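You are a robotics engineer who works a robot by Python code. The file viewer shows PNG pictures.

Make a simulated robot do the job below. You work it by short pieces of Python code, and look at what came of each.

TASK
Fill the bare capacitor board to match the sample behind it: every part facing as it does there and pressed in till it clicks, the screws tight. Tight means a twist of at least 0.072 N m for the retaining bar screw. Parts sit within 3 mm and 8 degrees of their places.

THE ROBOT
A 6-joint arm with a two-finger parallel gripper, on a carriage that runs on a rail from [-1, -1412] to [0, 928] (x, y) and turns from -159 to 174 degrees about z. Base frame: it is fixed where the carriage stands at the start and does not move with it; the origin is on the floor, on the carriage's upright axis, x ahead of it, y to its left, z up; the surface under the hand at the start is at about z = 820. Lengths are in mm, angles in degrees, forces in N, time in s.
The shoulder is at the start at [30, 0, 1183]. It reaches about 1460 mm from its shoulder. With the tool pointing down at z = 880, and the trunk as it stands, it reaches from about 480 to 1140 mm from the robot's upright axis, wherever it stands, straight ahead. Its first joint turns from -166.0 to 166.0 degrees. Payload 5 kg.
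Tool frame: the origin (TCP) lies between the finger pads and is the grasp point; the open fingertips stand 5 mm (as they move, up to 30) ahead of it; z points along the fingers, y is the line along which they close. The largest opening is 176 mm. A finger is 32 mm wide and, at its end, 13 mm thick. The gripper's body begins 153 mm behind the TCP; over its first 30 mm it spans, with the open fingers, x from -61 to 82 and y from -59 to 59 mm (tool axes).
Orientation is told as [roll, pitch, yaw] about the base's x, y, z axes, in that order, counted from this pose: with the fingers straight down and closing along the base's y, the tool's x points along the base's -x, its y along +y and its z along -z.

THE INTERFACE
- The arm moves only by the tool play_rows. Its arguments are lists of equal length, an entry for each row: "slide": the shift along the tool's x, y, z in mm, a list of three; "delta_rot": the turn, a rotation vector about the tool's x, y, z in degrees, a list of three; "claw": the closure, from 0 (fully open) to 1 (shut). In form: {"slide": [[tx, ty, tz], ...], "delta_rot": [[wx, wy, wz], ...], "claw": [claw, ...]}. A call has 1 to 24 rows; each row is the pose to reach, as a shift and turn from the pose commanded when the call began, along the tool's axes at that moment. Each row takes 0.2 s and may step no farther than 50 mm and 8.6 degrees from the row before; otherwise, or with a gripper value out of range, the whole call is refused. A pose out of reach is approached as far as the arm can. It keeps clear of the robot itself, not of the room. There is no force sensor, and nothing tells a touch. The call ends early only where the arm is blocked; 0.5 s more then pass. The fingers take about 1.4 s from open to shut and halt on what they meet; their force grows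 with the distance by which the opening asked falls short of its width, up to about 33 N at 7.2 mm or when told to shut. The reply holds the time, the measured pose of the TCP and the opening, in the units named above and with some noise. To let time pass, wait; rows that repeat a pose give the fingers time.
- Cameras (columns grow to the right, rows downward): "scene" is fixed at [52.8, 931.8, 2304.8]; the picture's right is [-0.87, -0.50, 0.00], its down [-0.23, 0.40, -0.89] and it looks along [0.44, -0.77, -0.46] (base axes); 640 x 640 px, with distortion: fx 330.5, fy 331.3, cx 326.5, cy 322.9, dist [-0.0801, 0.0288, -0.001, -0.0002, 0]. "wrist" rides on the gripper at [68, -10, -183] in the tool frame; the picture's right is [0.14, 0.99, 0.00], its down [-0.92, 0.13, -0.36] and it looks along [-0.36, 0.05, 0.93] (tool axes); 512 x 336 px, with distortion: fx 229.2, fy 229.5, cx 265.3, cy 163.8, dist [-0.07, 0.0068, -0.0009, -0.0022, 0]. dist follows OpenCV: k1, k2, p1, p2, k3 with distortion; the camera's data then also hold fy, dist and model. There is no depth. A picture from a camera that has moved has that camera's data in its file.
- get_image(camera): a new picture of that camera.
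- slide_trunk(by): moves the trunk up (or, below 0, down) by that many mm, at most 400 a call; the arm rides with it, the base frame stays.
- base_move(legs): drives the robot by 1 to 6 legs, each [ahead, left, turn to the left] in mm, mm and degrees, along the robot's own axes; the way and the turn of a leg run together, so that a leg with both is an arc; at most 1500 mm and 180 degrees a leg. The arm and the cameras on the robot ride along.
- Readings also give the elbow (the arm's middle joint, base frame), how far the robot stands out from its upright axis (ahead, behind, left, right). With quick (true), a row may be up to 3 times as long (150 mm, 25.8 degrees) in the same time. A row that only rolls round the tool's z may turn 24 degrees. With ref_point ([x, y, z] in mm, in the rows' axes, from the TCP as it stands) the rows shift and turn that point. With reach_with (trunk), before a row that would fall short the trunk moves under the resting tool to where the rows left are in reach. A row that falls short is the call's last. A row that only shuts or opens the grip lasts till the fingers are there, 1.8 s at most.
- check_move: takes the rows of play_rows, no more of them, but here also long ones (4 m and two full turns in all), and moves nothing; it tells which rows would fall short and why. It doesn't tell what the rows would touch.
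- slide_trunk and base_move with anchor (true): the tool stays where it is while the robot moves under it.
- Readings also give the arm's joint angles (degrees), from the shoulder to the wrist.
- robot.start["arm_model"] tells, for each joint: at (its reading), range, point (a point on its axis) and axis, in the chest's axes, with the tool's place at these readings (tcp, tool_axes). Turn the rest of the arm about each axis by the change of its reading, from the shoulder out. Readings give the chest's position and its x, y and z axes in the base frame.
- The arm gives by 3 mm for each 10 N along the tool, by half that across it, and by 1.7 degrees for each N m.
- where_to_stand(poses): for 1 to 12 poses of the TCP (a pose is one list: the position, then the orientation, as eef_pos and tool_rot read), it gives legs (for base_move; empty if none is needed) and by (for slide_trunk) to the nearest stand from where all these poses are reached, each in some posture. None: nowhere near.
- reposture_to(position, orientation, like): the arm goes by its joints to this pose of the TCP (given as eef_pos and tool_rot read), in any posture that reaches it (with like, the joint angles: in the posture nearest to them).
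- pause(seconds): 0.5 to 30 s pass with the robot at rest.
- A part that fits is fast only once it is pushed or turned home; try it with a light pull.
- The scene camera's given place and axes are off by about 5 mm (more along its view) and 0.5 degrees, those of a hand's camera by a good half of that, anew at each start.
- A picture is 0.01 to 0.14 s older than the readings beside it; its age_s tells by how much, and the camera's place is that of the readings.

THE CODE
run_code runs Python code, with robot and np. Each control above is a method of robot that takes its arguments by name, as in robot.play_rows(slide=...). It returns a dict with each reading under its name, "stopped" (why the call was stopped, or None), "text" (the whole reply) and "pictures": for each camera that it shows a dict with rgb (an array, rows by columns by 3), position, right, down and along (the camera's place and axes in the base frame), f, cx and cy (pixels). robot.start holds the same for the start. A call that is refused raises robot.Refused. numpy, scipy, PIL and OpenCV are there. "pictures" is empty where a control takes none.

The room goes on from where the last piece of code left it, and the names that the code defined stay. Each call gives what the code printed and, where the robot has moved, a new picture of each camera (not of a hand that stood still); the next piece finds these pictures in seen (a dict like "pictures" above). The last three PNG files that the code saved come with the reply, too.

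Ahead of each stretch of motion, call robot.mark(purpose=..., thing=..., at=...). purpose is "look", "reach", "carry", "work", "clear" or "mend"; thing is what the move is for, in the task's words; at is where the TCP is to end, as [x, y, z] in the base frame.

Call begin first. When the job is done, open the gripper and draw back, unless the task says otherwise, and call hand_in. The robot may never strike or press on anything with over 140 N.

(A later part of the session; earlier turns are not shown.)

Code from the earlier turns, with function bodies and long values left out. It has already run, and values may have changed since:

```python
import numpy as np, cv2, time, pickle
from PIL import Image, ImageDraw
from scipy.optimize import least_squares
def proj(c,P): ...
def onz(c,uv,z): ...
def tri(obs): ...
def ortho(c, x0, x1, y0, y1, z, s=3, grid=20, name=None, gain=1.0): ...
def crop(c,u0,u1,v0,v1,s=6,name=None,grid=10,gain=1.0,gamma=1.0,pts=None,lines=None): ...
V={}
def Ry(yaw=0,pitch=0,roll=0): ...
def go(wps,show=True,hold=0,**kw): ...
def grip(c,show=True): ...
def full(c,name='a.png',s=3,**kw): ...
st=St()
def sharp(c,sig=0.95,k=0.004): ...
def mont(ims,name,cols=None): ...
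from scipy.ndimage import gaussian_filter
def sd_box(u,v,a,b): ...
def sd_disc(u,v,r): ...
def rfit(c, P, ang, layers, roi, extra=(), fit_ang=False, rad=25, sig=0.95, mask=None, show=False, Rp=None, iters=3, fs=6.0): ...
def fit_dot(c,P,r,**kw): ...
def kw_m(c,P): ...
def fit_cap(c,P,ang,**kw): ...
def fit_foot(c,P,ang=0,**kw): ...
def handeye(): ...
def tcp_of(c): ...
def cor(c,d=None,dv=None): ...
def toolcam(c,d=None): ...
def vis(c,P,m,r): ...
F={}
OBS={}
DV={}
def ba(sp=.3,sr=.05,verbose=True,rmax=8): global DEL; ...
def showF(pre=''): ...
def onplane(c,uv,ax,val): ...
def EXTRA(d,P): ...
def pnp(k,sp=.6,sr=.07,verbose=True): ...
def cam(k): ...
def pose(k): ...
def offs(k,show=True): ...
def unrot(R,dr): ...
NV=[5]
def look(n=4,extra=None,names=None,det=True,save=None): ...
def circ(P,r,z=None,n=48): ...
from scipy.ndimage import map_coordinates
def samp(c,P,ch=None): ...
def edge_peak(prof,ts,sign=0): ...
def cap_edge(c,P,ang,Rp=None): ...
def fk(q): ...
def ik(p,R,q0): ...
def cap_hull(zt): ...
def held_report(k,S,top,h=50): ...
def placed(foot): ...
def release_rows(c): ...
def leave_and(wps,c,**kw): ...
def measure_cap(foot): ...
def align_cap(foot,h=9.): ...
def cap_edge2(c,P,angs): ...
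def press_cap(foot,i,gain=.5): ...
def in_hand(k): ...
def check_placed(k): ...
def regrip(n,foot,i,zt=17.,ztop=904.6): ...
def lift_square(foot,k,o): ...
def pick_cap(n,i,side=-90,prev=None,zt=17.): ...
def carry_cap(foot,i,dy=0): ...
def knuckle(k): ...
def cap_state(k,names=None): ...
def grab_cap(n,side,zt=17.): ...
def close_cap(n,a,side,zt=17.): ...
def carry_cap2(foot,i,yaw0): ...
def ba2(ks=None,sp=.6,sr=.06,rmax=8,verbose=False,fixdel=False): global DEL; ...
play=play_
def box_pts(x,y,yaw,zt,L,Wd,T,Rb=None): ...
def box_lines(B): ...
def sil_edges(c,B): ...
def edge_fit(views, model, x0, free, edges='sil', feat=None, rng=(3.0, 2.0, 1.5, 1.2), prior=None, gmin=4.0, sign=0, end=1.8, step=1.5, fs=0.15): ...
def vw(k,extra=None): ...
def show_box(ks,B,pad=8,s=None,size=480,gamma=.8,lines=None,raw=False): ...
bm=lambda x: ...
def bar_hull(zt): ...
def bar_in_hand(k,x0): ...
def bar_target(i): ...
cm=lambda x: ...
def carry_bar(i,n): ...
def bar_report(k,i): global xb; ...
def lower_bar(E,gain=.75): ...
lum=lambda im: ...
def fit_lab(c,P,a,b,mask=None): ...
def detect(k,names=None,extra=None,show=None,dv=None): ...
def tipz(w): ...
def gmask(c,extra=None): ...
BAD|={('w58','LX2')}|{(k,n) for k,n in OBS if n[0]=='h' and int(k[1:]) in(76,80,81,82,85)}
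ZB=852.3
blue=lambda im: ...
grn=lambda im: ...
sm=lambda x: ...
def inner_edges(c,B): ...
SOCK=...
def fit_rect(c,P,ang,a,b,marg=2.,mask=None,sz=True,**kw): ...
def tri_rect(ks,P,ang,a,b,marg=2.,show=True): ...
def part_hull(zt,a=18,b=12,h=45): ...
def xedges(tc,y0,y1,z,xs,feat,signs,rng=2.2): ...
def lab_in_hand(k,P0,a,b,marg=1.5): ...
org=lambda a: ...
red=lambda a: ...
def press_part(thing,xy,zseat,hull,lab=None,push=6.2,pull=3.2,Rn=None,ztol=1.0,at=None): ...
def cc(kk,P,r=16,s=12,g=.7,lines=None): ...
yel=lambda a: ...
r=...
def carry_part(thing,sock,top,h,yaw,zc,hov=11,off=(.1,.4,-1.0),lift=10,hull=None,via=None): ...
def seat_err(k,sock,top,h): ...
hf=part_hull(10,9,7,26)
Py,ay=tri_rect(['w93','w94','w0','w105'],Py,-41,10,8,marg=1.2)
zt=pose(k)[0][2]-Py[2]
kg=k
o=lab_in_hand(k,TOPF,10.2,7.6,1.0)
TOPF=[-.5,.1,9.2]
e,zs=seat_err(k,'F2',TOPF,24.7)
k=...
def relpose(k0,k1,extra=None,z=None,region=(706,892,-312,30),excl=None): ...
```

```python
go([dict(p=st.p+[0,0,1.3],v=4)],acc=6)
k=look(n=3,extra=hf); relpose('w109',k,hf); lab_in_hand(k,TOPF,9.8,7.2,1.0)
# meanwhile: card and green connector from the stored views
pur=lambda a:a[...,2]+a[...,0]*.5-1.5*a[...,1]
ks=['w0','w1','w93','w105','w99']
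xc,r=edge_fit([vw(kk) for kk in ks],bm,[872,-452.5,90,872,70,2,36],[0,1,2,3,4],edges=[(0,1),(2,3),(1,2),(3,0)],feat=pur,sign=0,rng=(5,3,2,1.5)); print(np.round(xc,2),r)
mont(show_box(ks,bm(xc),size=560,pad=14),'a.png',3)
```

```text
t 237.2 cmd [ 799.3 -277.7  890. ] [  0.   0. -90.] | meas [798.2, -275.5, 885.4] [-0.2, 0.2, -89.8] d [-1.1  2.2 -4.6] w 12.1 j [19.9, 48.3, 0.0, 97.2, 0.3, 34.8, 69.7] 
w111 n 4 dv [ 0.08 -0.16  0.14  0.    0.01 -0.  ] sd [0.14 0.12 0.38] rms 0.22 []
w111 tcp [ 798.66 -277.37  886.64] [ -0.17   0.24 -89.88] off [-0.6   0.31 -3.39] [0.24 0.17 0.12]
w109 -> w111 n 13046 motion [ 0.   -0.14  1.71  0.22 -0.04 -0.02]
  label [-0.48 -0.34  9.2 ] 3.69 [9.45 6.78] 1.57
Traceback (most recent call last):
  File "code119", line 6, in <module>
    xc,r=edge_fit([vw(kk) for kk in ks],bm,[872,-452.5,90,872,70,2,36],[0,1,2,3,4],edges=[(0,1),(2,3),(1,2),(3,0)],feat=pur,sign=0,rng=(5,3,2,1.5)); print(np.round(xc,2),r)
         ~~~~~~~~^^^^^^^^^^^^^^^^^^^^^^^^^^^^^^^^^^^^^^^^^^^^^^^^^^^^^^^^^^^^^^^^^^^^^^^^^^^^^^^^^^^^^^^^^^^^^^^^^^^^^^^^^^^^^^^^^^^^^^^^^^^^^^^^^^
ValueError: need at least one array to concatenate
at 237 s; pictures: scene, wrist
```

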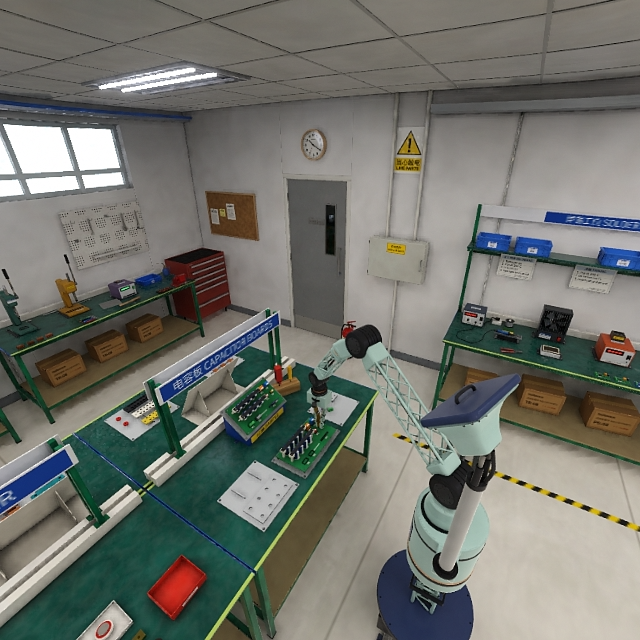

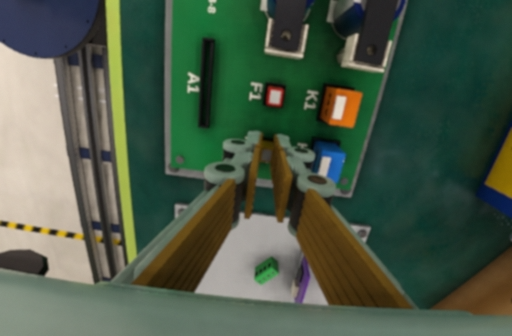

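```python
k=look(n=6,extra=hf); relpose('w109',k,hf); lab_in_hand(k,TOPF,9.8,7.2,1.0)
robot.mark(purpose='mend',thing='yellow fuse',at=[798.5,-277.4,885.0])
go([dict(p=[799.1,-277.7,894.0],v=4)],acc=4)
k=look(n=3,extra=hf); e,zs=seat_err(k,'F2',TOPF,23.5); lab_in_hand(k,TOPF,9.8,7.2,1.0)
mont([crop(sharp(V[kk],.9,.03),240,295,122,177,s=10,grid=0,gamma=.6) for kk in['w108','w109','w110','w111',k]],'b.png',3)
```

```text
w112 n 4 dv [ 0.08 -0.17  0.14  0.    0.01 -0.  ] sd [0.14 0.12 0.38] rms 0.22 []
w112 tcp [ 798.66 -277.38  886.64] [ -0.17   0.24 -89.88] off [-0.6   0.3  -3.39] [0.24 0.17 0.12]
w109 -> w112 n 13046 motion [ 0.01 -0.13  1.73  0.21 -0.03 -0.02]
  label [-0.51 -0.36  9.2 ] 4.16 [9.45 6.75] 1.51
t 238.6 cmd [ 799.1 -277.7  894. ] [  0.   0. -90.] | meas [799.7, -276.9, 892.6] [-0.1, 0.0, -89.8] d [ 0.6  0.8 -1.4] w 12.1 j [19.8, 47.8, 0.0, 97.2, -0.1, 35.1, 70.1] 
w113 n 4 dv [-0.55  0.78 -0.6   0.01  0.    0.02] sd [0.15 0.12 0.43] rms 0.27 [('LK1', [-0.5, -0.1])]
w113 tcp [ 798.9  -277.23  893.92] [-1.900e-01 -3.000e-02 -8.993e+01] off [-0.2   0.47 -0.08] [-0.03  0.19  0.07]
bottom off the socket [ 0.54 -0.1   8.92] seat tcp z 885.0
  label [-0.47 -0.48  9.2 ] 3.39 [9.34 6.65] 1.61
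at 239 s; pictures: scene, wrist, b.png
```

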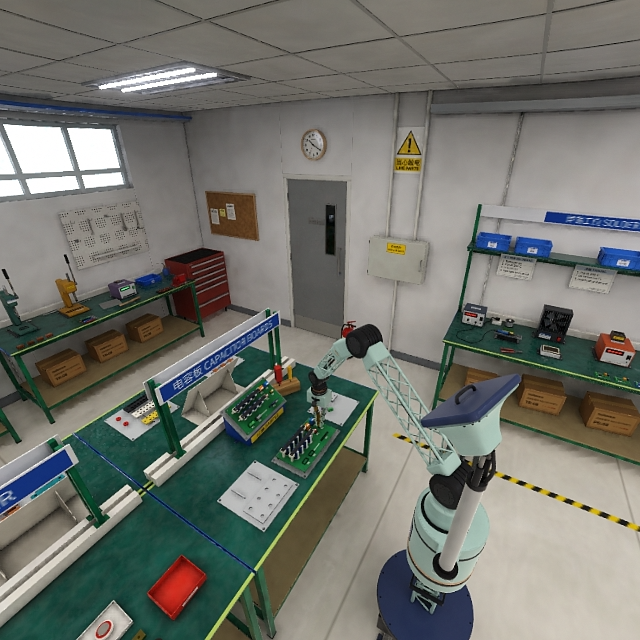

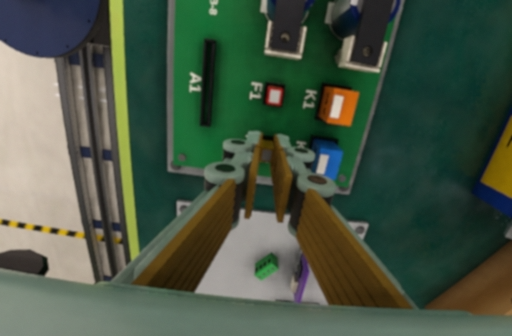

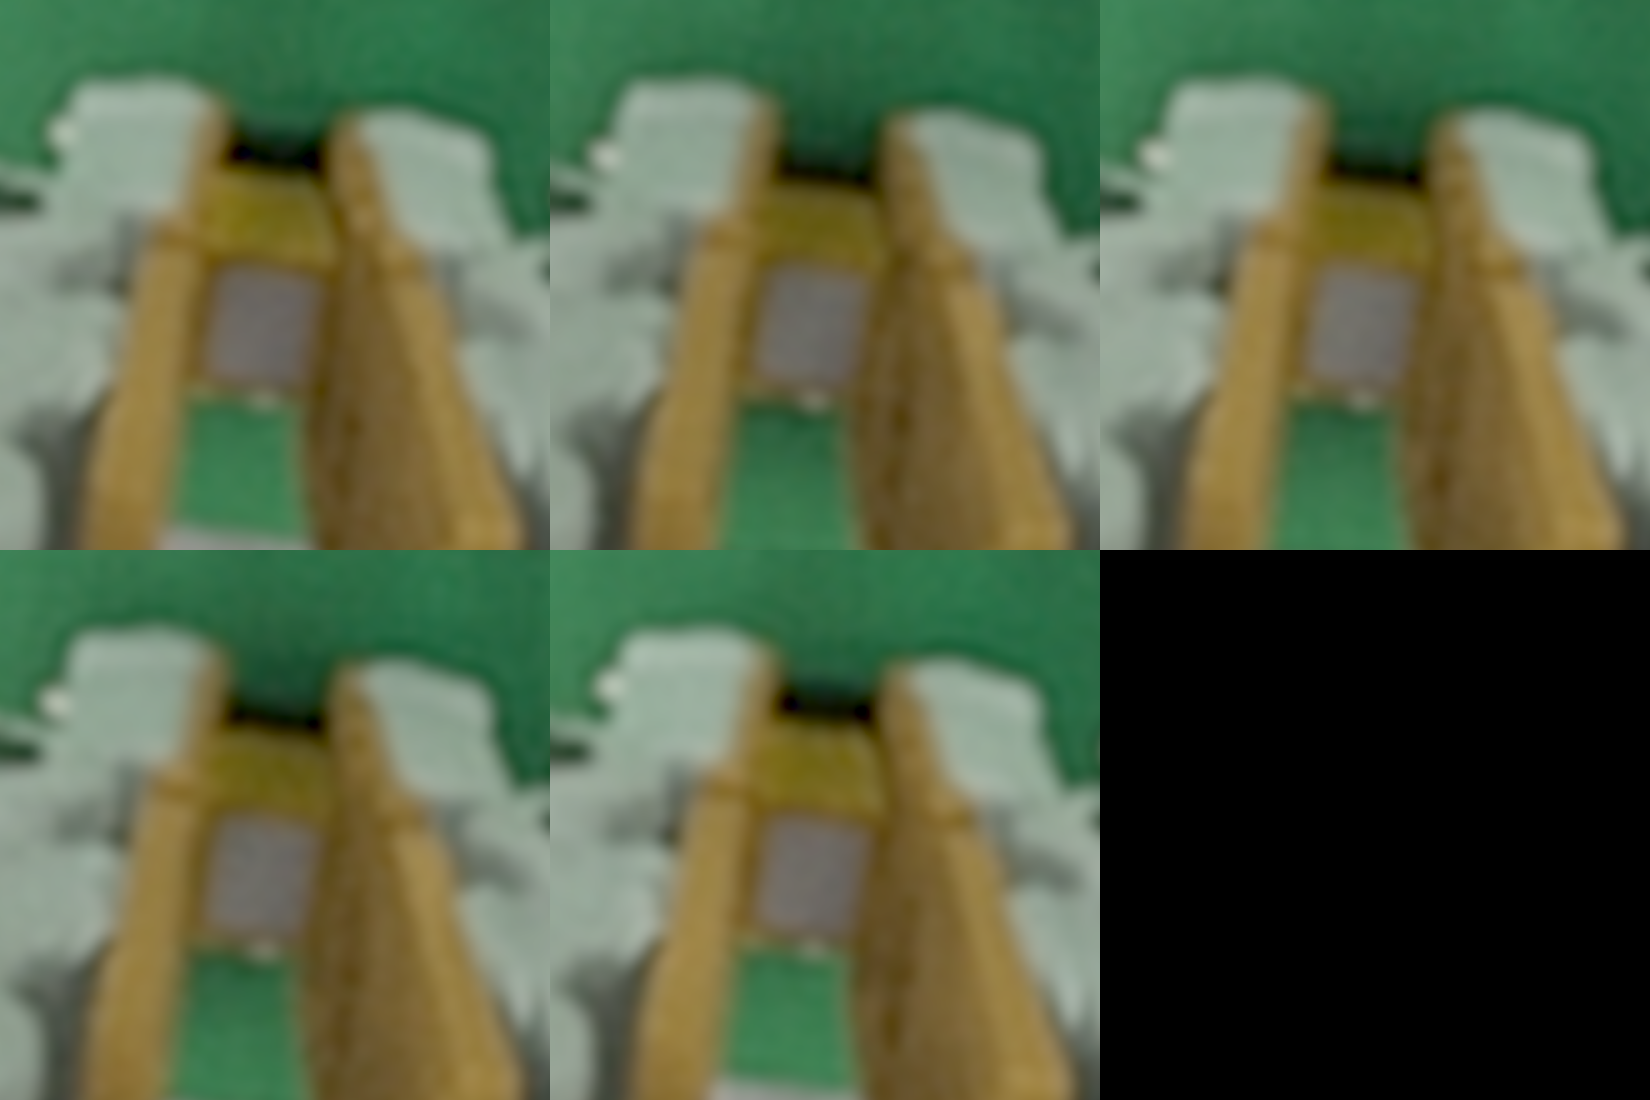

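```python
k0=k
k,ok=press_part('yellow fuse',st.p[:2]+[-.2,0],885.0,hf,lambda k:lab_in_hand(k,TOPF,9.8,7.2,1.0),push=6.8,pull=2.3,ztol=1.2)
kp='w%d'%(NV[0]-1); relpose('w109',kp,hf); relpose(kp,k,hf)
```

```text
t 239.9 cmd [ 798.9 -277.7  879.2] [  0.   0. -90.] | meas [797.7, -276.8, 886.3] [0.1, -0.2, -89.9] d [-1.2  0.9  7.1] w 12.1 j [19.7, 48.4, 0.0, 97.4, -0.2, 34.2, 70.3] 
w114 n 4 dv [-0.43 -1.6   0.54 -0.01  0.01 -0.01] sd [0.13 0.12 0.38] rms 0.2 []
w114 tcp [ 798.64 -277.12  884.76] [ 3.000e-02 -1.800e-01 -8.987e+01] off [-0.26  0.58  5.56] [-0.18 -0.03  0.13]
  label [-0.58 -0.41  9.2 ] 5.15 [9.36 6.65] 1.76
above the seat -0.24
t 240.7 cmd [ 798.9 -277.7  888.1] [  0.   0. -90.] | meas [797.8, -276.9, 886.4] [0.0, 0.0, -89.7] d [-1.1  0.8 -1.7] w 12.1 j [19.8, 48.3, 0.0, 97.2, -0.1, 34.6, 70.1] 
w115 n 4 dv [-0.56  0.3  -0.01  0.01  0.01 -0.  ] sd [0.13 0.11 0.37] rms 0.17 []
w115 tcp [ 798.7  -277.27  885.15] [-2.100e-01  1.000e-02 -8.988e+01] off [-0.2   0.43 -2.9 ] [0.01 0.21 0.12]
  label [-0.42 -0.21  9.2 ] 5.02 [9.4  6.92] 1.69
rise 0.4 0.1 HOLDS
w109 -> w114 n 13046 motion [ 0.01  0.24 -0.22 -0.18 -0.1   0.04]
w114 -> w115 n 13027 motion [ 0.2  -0.16  0.22  0.16  0.32 -0.02]
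at 241 s; pictures: scene, wrist
```

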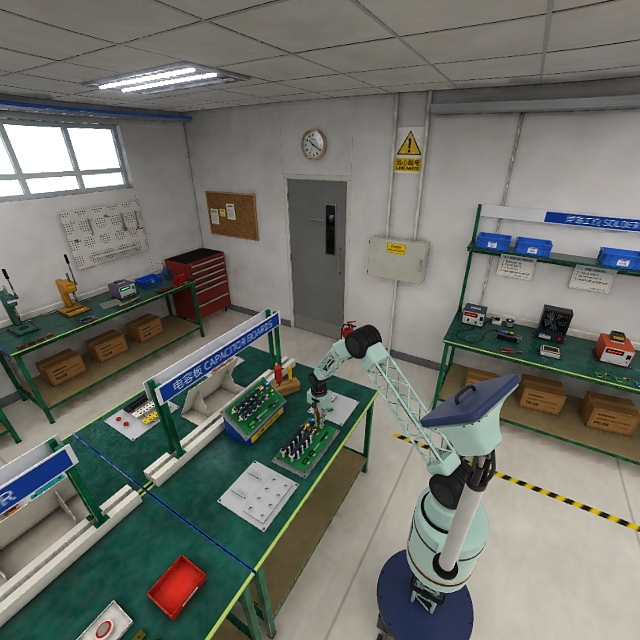

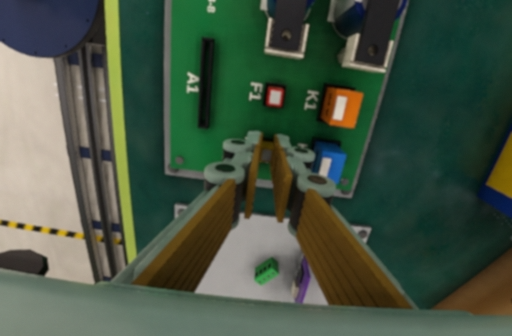

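```python
U=lambda u,v:np.array([u,v])/3-.33
A_,r=tri([(cam('w105'),U(1453,467)),(cam('w93'),U(1365,817)),(cam('w99'),U(40,70)),(cam('w1'),U(866,210))]); print(np.round(A_,1),r)
B_,r=tri([(cam('w105'),U(1234,590)),(cam('w93'),U(1222,762)),(cam('w1'),U(723,192))]); print(np.round(B_,1),r)
ks=['w0','w1','w93','w105','w99','w107']
xc=np.array([(A_[0]+B_[0])/2,(A_[1]+B_[1])/2,90,(A_[2]+B_[2])/2,A_[1]-B_[1],2,38])
mont(show_box(ks,bm(xc),size=560,pad=14),'a.png',3); mont(show_box(ks,bm(xc),size=560,pad=14,raw=True),'b.png',3)
```

```text
[ 868.2 -418.2  875.1] [array([1.65, 0.18]), array([-0.68, -0.76]), array([-0.06,  0.44]), array([-0.37, -0.19])]
[ 869.  -486.4  875. ] [array([2.23, 0.42]), array([-1.26, -0.66]), array([-0.23, -0.75])]
at 241 s; pictures: a.png, b.png
```

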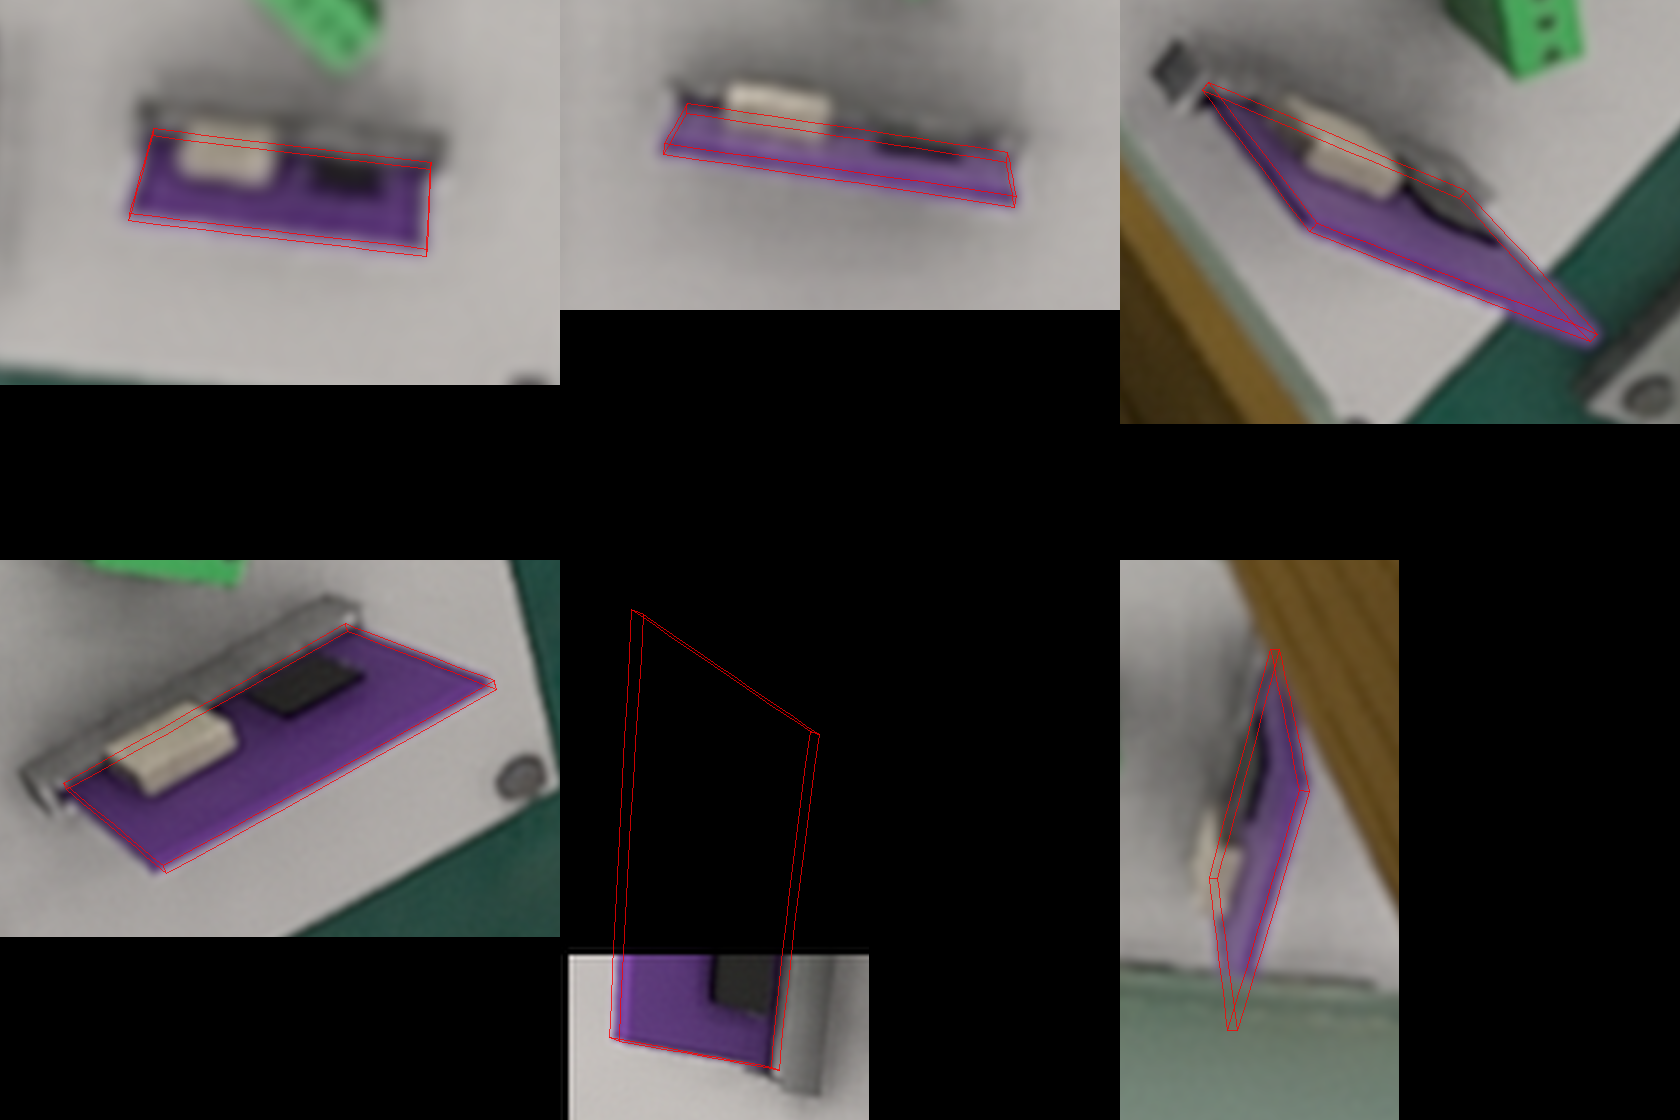

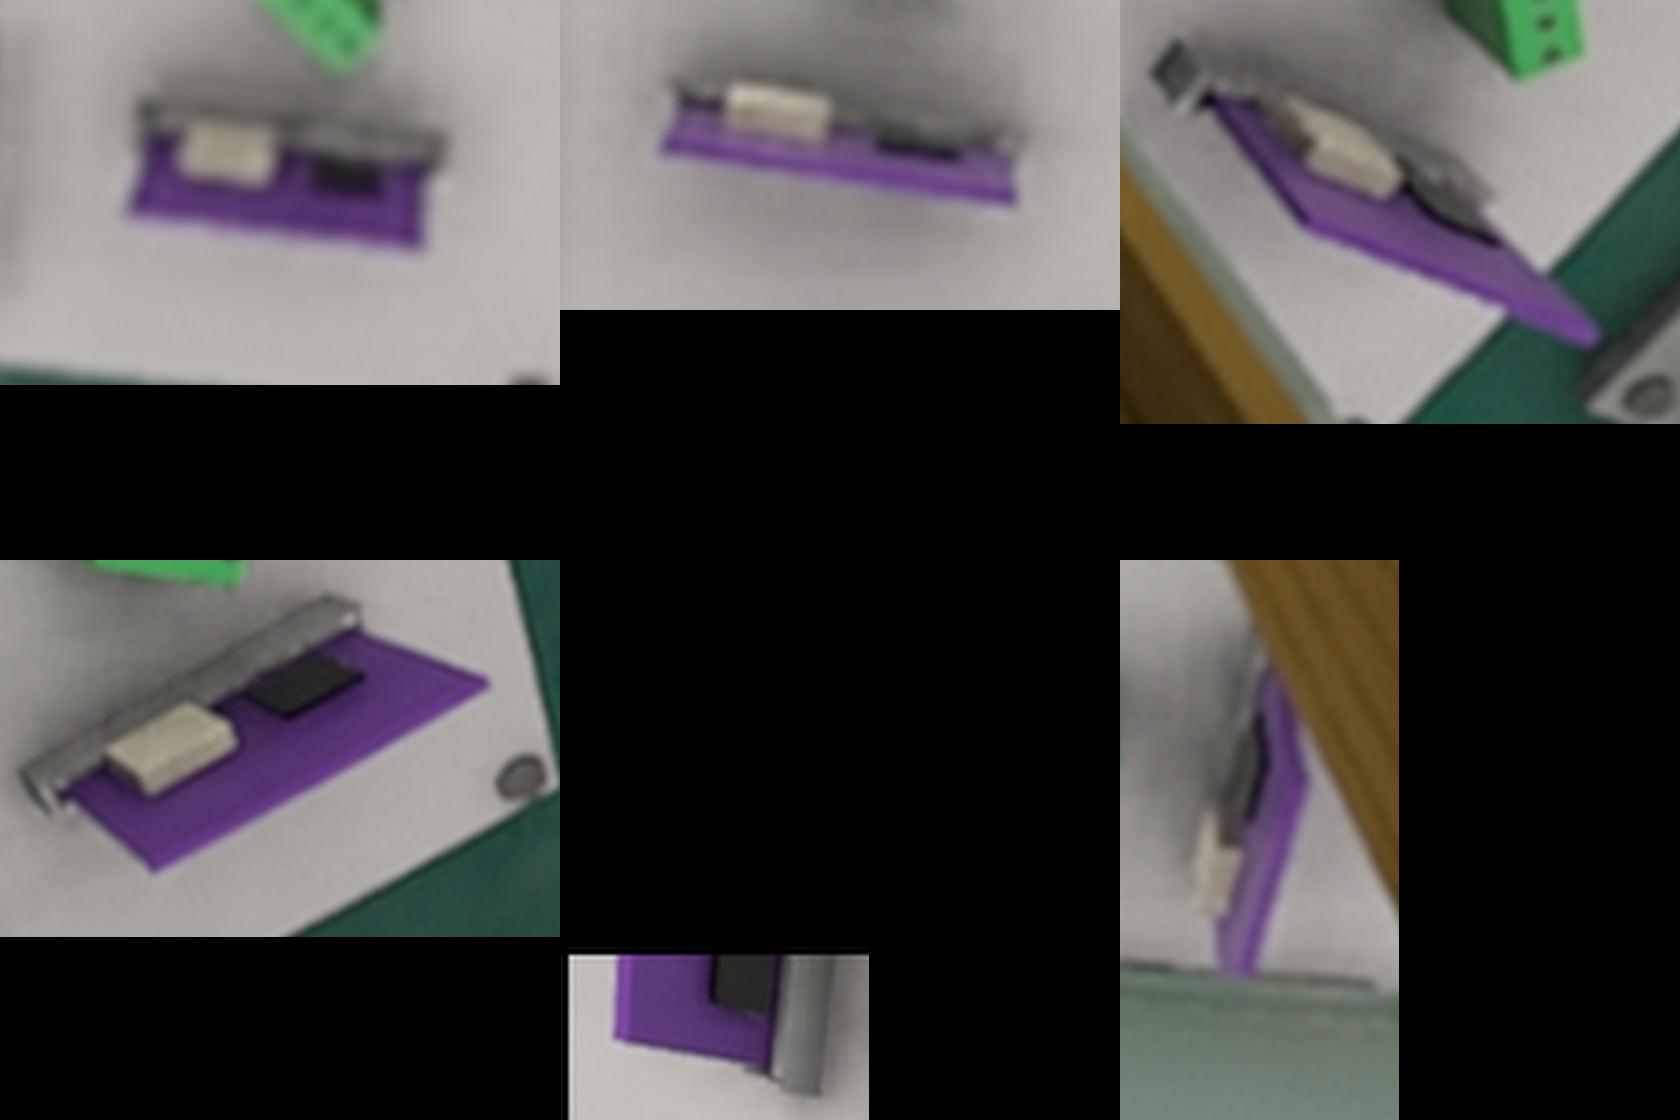

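```python
F0={n:F[n]['P'].copy() for n in F}
for kk in['w93','w94','w95','w105','w106','w99','w100']: print(kk,[(n,round(OBS[(k_,n)]['rms'],1)) for (k_,n) in OBS if k_==kk])
# add the tray screws that were masked out but are plainly visible
for kk,ns in dict(w93=['t10'],w94=['t10','t11'],w105=['t11','t00'],w106=['t11','t00']).items():
    for n in ns:
        if (kk,n) not in OBS:
            o=fit_dot(cam(kk),F[n]['P'],F[n]['r']); print(kk,n,np.round(o['P']-F[n]['P'],2),round(o['rms'],1)); OBS[(kk,n)]=o
ba2(fixdel=True,verbose=True)
print({n:(np.round(F[n]['P'],1).tolist(),np.round(F[n]['P']-F0[n],2).tolist()) for n in F if n[0] in 'ts' or n in('dot00','dot10','post00','post11','LF1')})
for kk in['w93','w94','w105','w106','w99','w100']: offs(kk)
```

```text
w93 [('dot10', np.float64(2.1)), ('t00', np.float64(8.2)), ('t10', np.float64(2.8))]
w94 [('dot10', np.float64(2.0)), ('t00', np.float64(7.2)), ('t10', np.float64(3.4))]
w95 [('dot10', np.float64(1.9)), ('t00', np.float64(7.4)), ('t10', np.float64(3.6))]
w105 [('t00', np.float64(5.0)), ('t11', np.float64(5.4))]
w106 [('t00', np.float64(5.0)), ('t11', np.float64(5.8))]
w99 [('dot10', np.float64(2.3)), ('LK1', np.float64(0.7)), ('LK2', np.float64(0.2))]
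w100 [('dot10', np.float64(2.5)), ('LF2', np.float64(0.0)), ('LK1', np.float64(0.7)), ('LK2', np.float64(0.0))]
w94 t11 [0.81 1.24 0.  ] 3.6
views 116 obs 764 rms 0.112 DEL [-0.58  2.29  2.63 -0.05 -0.01  0.12] +- [0. 0. 0. 0. 0. 0.] dv sd [0.48 0.62 0.45 0.02 0.01 0.02]
[(('w69', 'LV'), [0.0, 0.6])]
{'dot00': ([714.1, -302.4, 854.1], [-0.23, 0.37, -0.02]), 'dot10': ([884.2, -302.6, 854.1], [0.06, 0.02, -0.03]), 'post00': ([798.5, -186.5, 902.5], [0.08, 0.07, 0.04]), 'post11': ([854.7, 5.4, 902.5], [0.03, 0.1, 0.07]), 't00': ([709.2, -612.9, 827.1], [0.1, -0.11, -0.57]), 't01': ([709.5, -382.7, 827.4], [0.34, 0.4, -0.26]), 't10': ([939.1, -612.7, 827.4], [0.18, -0.05, -0.21]), 't11': ([939.0, -383.1, 827.6], [-0.03, 0.2, -0.05]), 's00': ([864.8, -578.4, 843.5], [0.02, 0.01, -0.0]), 's01': ([864.3, -543.3, 843.5], [0.02, 0.01, -0.0]), 's10': ([904.7, -578.3, 843.5], [0.02, 0.01, -0.0]), 's11': ([904.6, -543.0, 843.5], [0.02, 0.02, -0.0]), 'sd0': ([1081.9, -302.9, 922.1], [0.0, 0.08, -0.05]), 'sd1': ([1081.9, -142.7, 922.6], [-0.1, 0.2, 0.13]), 'sd2': ([1081.8, 17.2, 922.6], [-0.16, 0.12, 0.22]), 'LF1': ([781.4, -226.5, 852.3], [-0.19, 0.23, -0.06])}
w93 tcp [ 842.63 -649.58  860.87] [-0.07 -0.16 17.22] off [-0.28  0.33 -1.73] [-0.02 -0.18  0.22]
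w94 tcp [ 842.44 -649.25  860.24] [-0.06 -0.09 16.71] off [-0.47  0.66 -2.36] [-0.03 -0.11 -0.29]
w105 tcp [ 773.77 -576.62  861.12] [  0.05   0.2  -40.89] off [-0.23 -0.32 -2.08] [0.17 0.12 0.11]
w106 tcp [ 773.64 -576.48  861.27] [  0.05   0.19 -40.89] off [-0.36 -0.18 -1.93] [0.16 0.11 0.11]
w99 tcp [ 672.51 -384.34  856.66] [ 1.8000e-01 -5.0000e-02  1.0356e+02] off [-1.85 -0.37 -1.44] [ 0.01  0.19 -0.14]
w100 tcp [ 673.49 -383.38  856.29] [6.0000e-02 5.0000e-02 1.0357e+02] off [-2.23  0.26 -1.81] [-0.06  0.04 -0.13]
at 241 s; pictures: none, as the robot has not moved
```

```python
ks=['w90','w96','w97','w107','w109','w113','w115']
def goodviews(P,r,kmin=5):
    out=[]
    for kk in V:
        if kk[0]=='w' and int(kk[1:])>=kmin and kk in DV:
            c=cam(kk)
            if vis(c,P,gmask(c,cap_hull(3.7) if V[kk]['w']>30 and V[kk]['claw']>.9 else None),r)>.99: out.append(kk)
    return out
xa,r=edge_fit([vw(kk) for kk in ks],sm,[737.5,-227.55,90,857,74,8,4.7],[0,1,2,3,4,5],edges='sil',feat=grn,sign=1); print(np.round(xa,2),r)
mont([ortho(sharp(cam(kk),.9,.02),727,748,-272,-183,857,s=9,grid=5,gain=2) for kk in ks[1:]],'b.png',2)
ks2=['w0','w1','w93','w94','w105','w106','w99','w100','w107']
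xc,r=edge_fit([vw(kk) for kk in ks2],bm,[868.3,-452.3,90,874.5,68,2,36],[0,1,2,3,4,5],edges='sil',feat=pur,sign=-1,gmin=6); print(np.round(xc,2),r)
def wall(kk,x,y0,y1,z0,z1,s=8):
    c=sharp(cam(kk),.9,.02); ys=y1-(np.arange(int((y1-y0)*s))+.5)/s; zs=z1-(np.arange(int((z1-z0)*s))+.5)/s; Z,Y=np.meshgrid(zs,ys,indexing='ij')
    uv=proj(c,np.stack([np.full_like(Y,x),Y,Z],-1)).astype(np.float32); im=cv2.remap(np.asarray(c['rgb'],np.float32),uv[...,0],uv[...,1],cv2.INTER_CUBIC)
    I=Image.fromarray(np.clip(im*1.3,0,255).astype(np.uint8)); D=ImageDraw.Draw(I,'RGBA')
    for z in np.arange(np.ceil(z0/10)*10,z1,10): D.line([(0,(z1-z)*s),(I.width,(z1-z)*s)],fill=(255,255,0,90)); D.text((2,(z1-z)*s-11),'%d'%z,fill=(255,0,0,255))
    for y in np.arange(np.ceil(y0/10)*10,y1,10): D.line([((y1-y)*s,0),((y1-y)*s,I.height)],fill=(255,255,0,90)); D.text(((y1-y)*s+2,2),'%d'%y,fill=(255,0,0,255))
    return I
mont([wall(kk,xc[0]-xc[5]/2,-500,-405,815,885) for kk in['w105','w99','w0','w93']],'a.png',2)
```

```text
[ 737.57 -227.47   89.82  856.58   75.14    8.76    4.7 ] [(34, 0.35, 0.34), (98, 0.3, 0.29), (104, 0.43, 0.26), (120, 0.15, -0.0), (126, 0.22, -0.08), (122, 0.15, -0.04), (127, 0.18, -0.05)]
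[ 869.48 -452.32   89.96  872.92   69.15    2.22   36.  ] [(37, 0.17, 0.02), (49, 0.08, -0.02), (42, 0.44, -0.44), (51, 0.13, -0.12), (111, 0.08, 0.04), (111, 0.1, 0.08), (44, 0.56, 0.46), (47, 0.15, -0.06), (1, 0.09, 0.09)]
at 241 s; pictures: b.png, a.png
```

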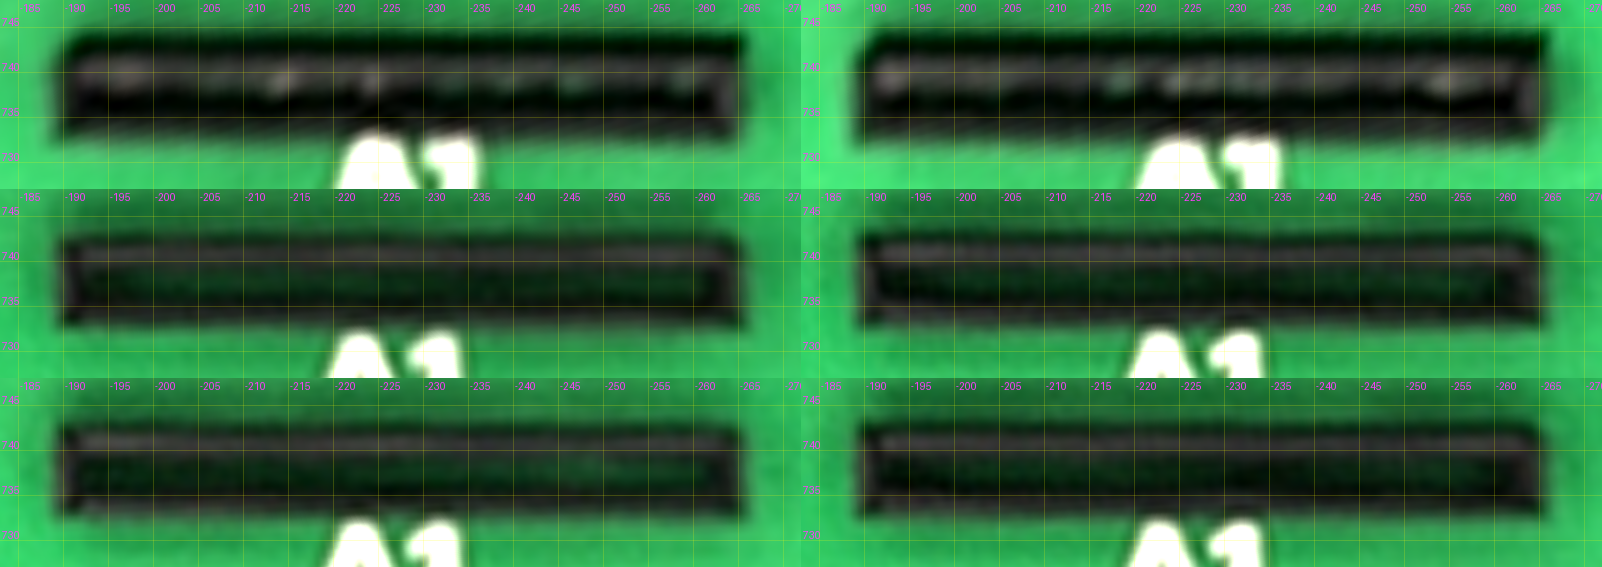

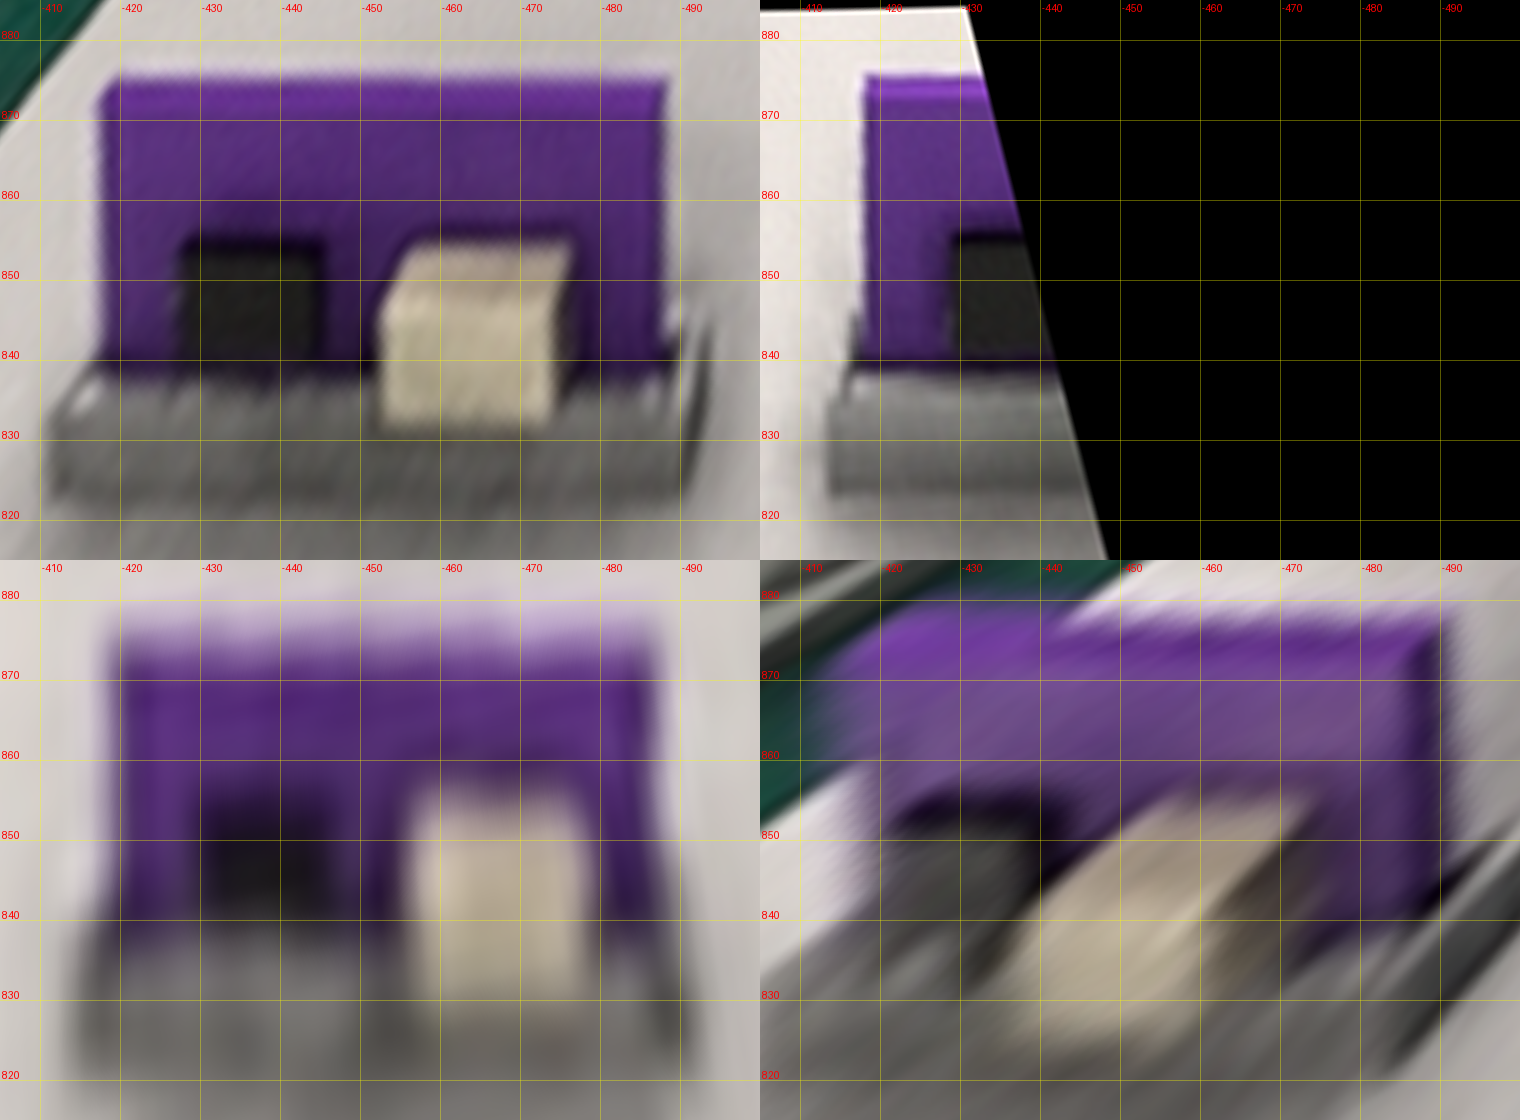

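```python
SOCK['A1']=[737.55,-227.5]
x,y=st.p[:2]
robot.mark(purpose='clear',thing='yellow fuse',at=[798.6,-277.3,912]); grip(.88,show=False)
R=Ry(-90); t=np.array([869.3,-452.4,883.6]); off=np.array([0,-.2,-1.4]); q=t-off
robot.mark(purpose='reach',thing='purple card',at=t.round(1).tolist())
go([dict(p=[x,y,904],v=7,r=1),dict(p=[x,y,942],r=24,v=28),dict(p=[q[0],q[1],935],R=R,r=24,claw=.905,at=.2),dict(p=[q[0],q[1],904],v=18,r=1),dict(p=q,v=10)],acc=12)
k=look(extra=part_hull(10,36,6,46)); full(sharp(cam(k),.9,.03),'a.png',gamma=.85)
mont(show_box([k],bm(xc),size=700,pad=14)+show_box([k],bm(xc),size=700,pad=14,raw=True),'b.png',2)
```

```text
t 245.4 cmd [ 869.3 -452.2  885. ] [  0.   0. -90.] | meas [868.5, -452.4, 887.1] [0.2, -0.1, -89.9] d [-0.8 -0.2  2.1] w 16.9 j [28.3, 57.1, 0.0, 74.5, 0.0, 48.1, 61.5] 
w116 n 4 dv [ 0.37 -0.14  0.03  0.01  0.02  0.03] sd [0.22 0.26 0.35] rms 0.41 [('t11', [-0.2, 0.6]), ('s10', [0.2, -0.8])]
w116 tcp [ 868.42 -452.14  885.28] [ 1.90e-01 -1.00e-02 -8.98e+01] off [-0.88  0.06  0.28] [-0.01 -0.19  0.2 ]
at 245 s; pictures: scene, wrist, a.png, b.png
```

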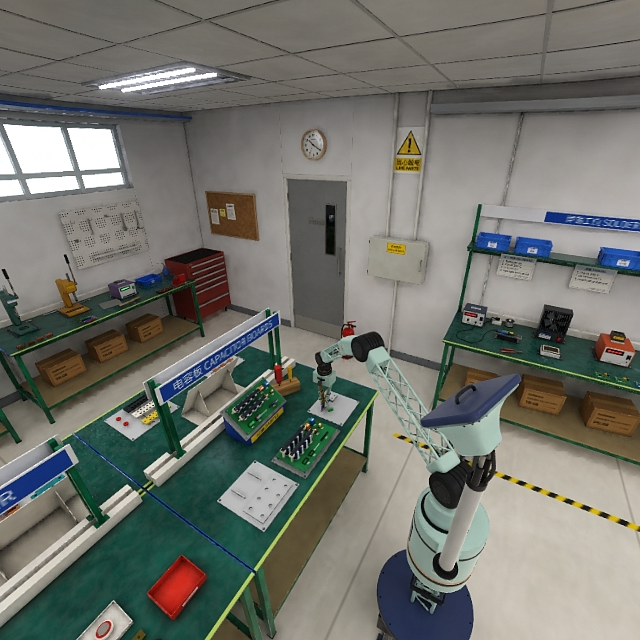

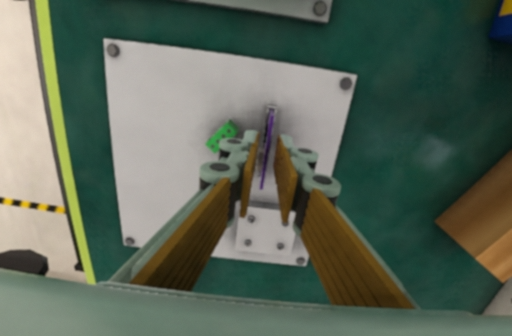

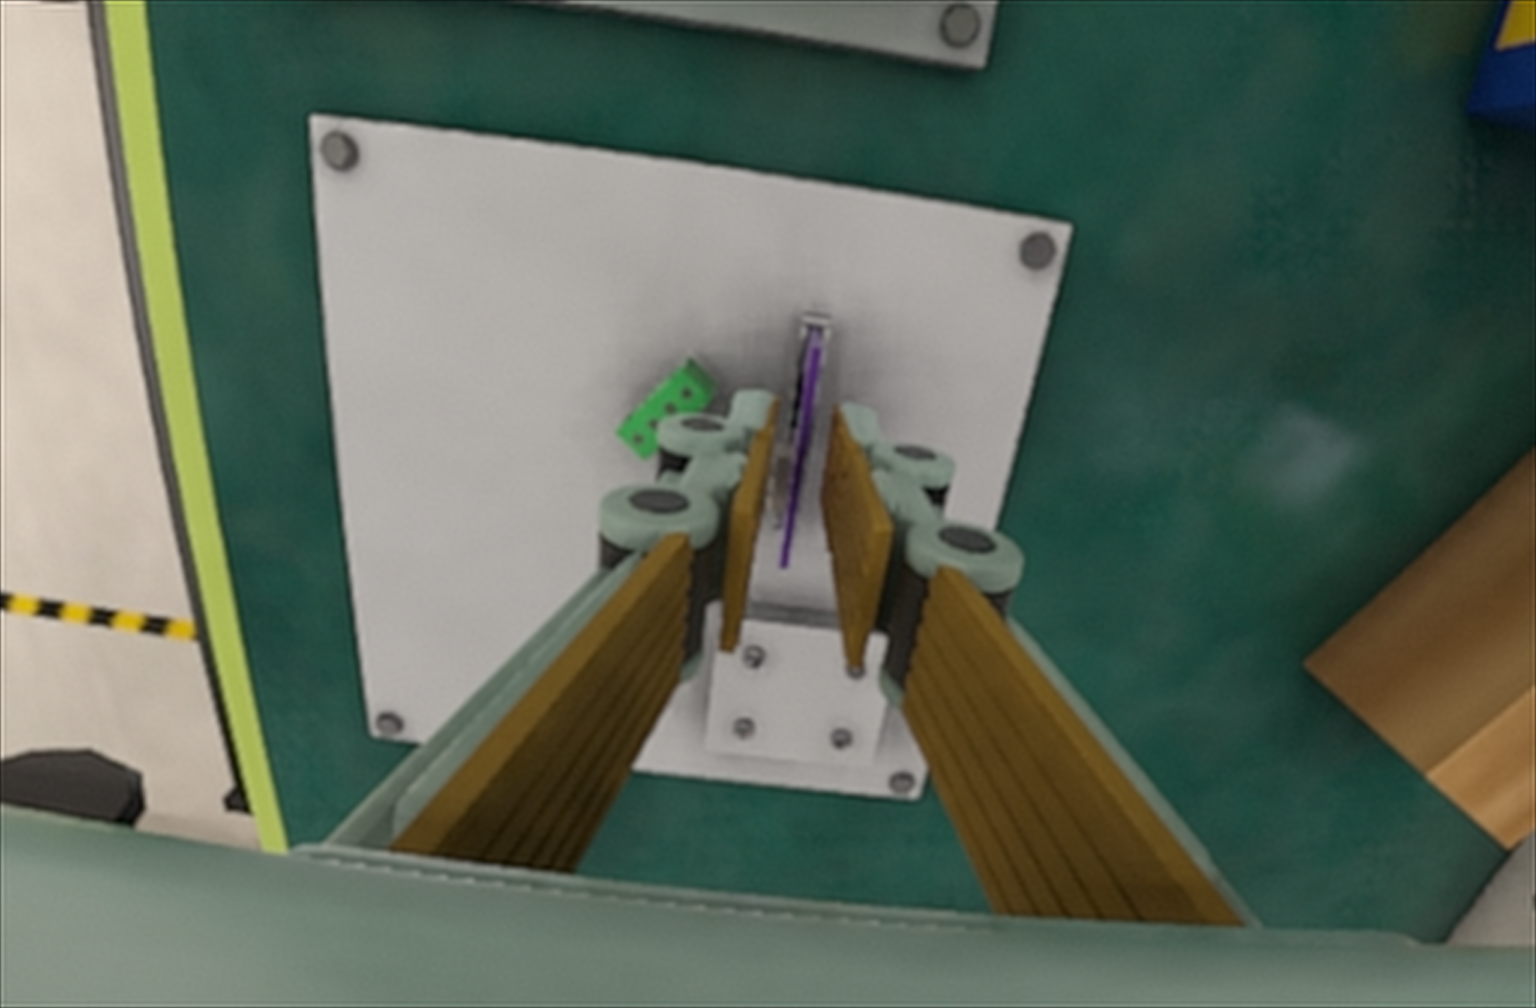

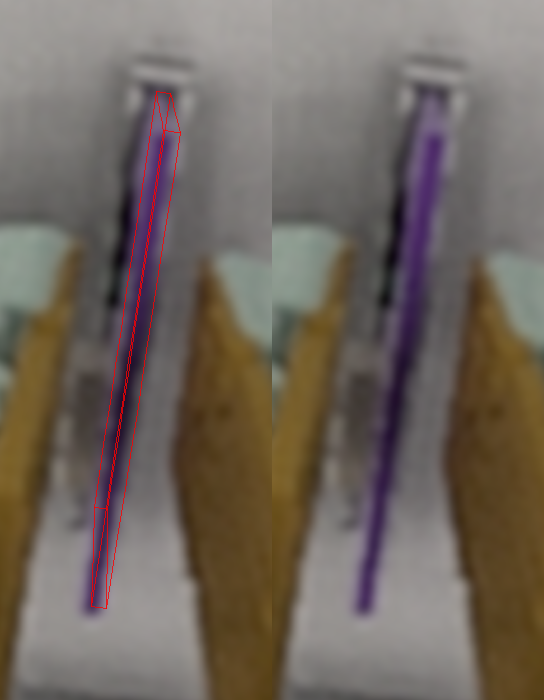

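```python
def fit_strip(c,P,ang,L,w,**kw): return rfit(c,P,ang,lambda u,v,e:[sd_box(u,v,e[0],w)],lambda u,v,e:np.maximum(sd_box(u,v,e[0],w)-2.2,20-np.abs(u)),extra=[L],fit_ang=True,rad=L/2+6,**kw)
kc=k
xc,r=edge_fit([vw(kk) for kk in ['w0','w1','w93','w94','w105','w106','w100']]+[(cam(kc),None)]*2,bm,[868.6,-452.3,90,874,69,2.2,36],[0,1,2,3,4,5],edges='sil',feat=pur,sign=-1,gmin=6); print(np.round(xc,2),r)
mont([ortho(sharp(cam(kc),.9,.02),858,880,-495,-410,xc[3],s=16,grid=5,gain=1.4)],'a.png',1)
p=st.p+[0,0,-1.2]
play([(p,st.R,st.claw),(p,st.R,1.0)])
hc=part_hull(10,36,6,46)
k=look(extra=hc); kg=k
mont([crop(sharp(V[kk],.9,.03),240,295,100,200,s=10,grid=0,gamma=.7) for kk in[kc,k]],'b.png',2)
```

```text
[ 869.   -452.5    89.88  873.55   69.24    2.04   36.  ] [(37, 0.24, -0.02), (49, 0.32, -0.28), (42, 0.6, -0.6), (52, 0.34, -0.34), (112, 0.09, 0.08), (111, 0.1, 0.09), (46, 0.13, -0.08), (106, 0.15, -0.04), (106, 0.15, -0.04)]
t 246.2 cmd [ 869.3 -452.2  883.8] [  0.   0. -90.] | meas [869.9, -452.7, 883.2] [0.2, -0.1, -89.9] d [ 0.6 -0.5 -0.6] w 2.9 j [28.4, 57.3, 0.0, 74.3, 0.1, 48.1, 61.4] 
w117 n 2 dv [-0.43 -0.12  0.17  0.    0.01  0.01] sd [0.29 0.25 0.43] rms 0.08 []
w117 tcp [ 869.12 -453.37  884.14] [  0.15  -0.11 -89.95] off [-0.18 -1.17  0.34] [-0.11 -0.15  0.05]
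at 246 s; pictures: scene, wrist, a.png, b.png
```

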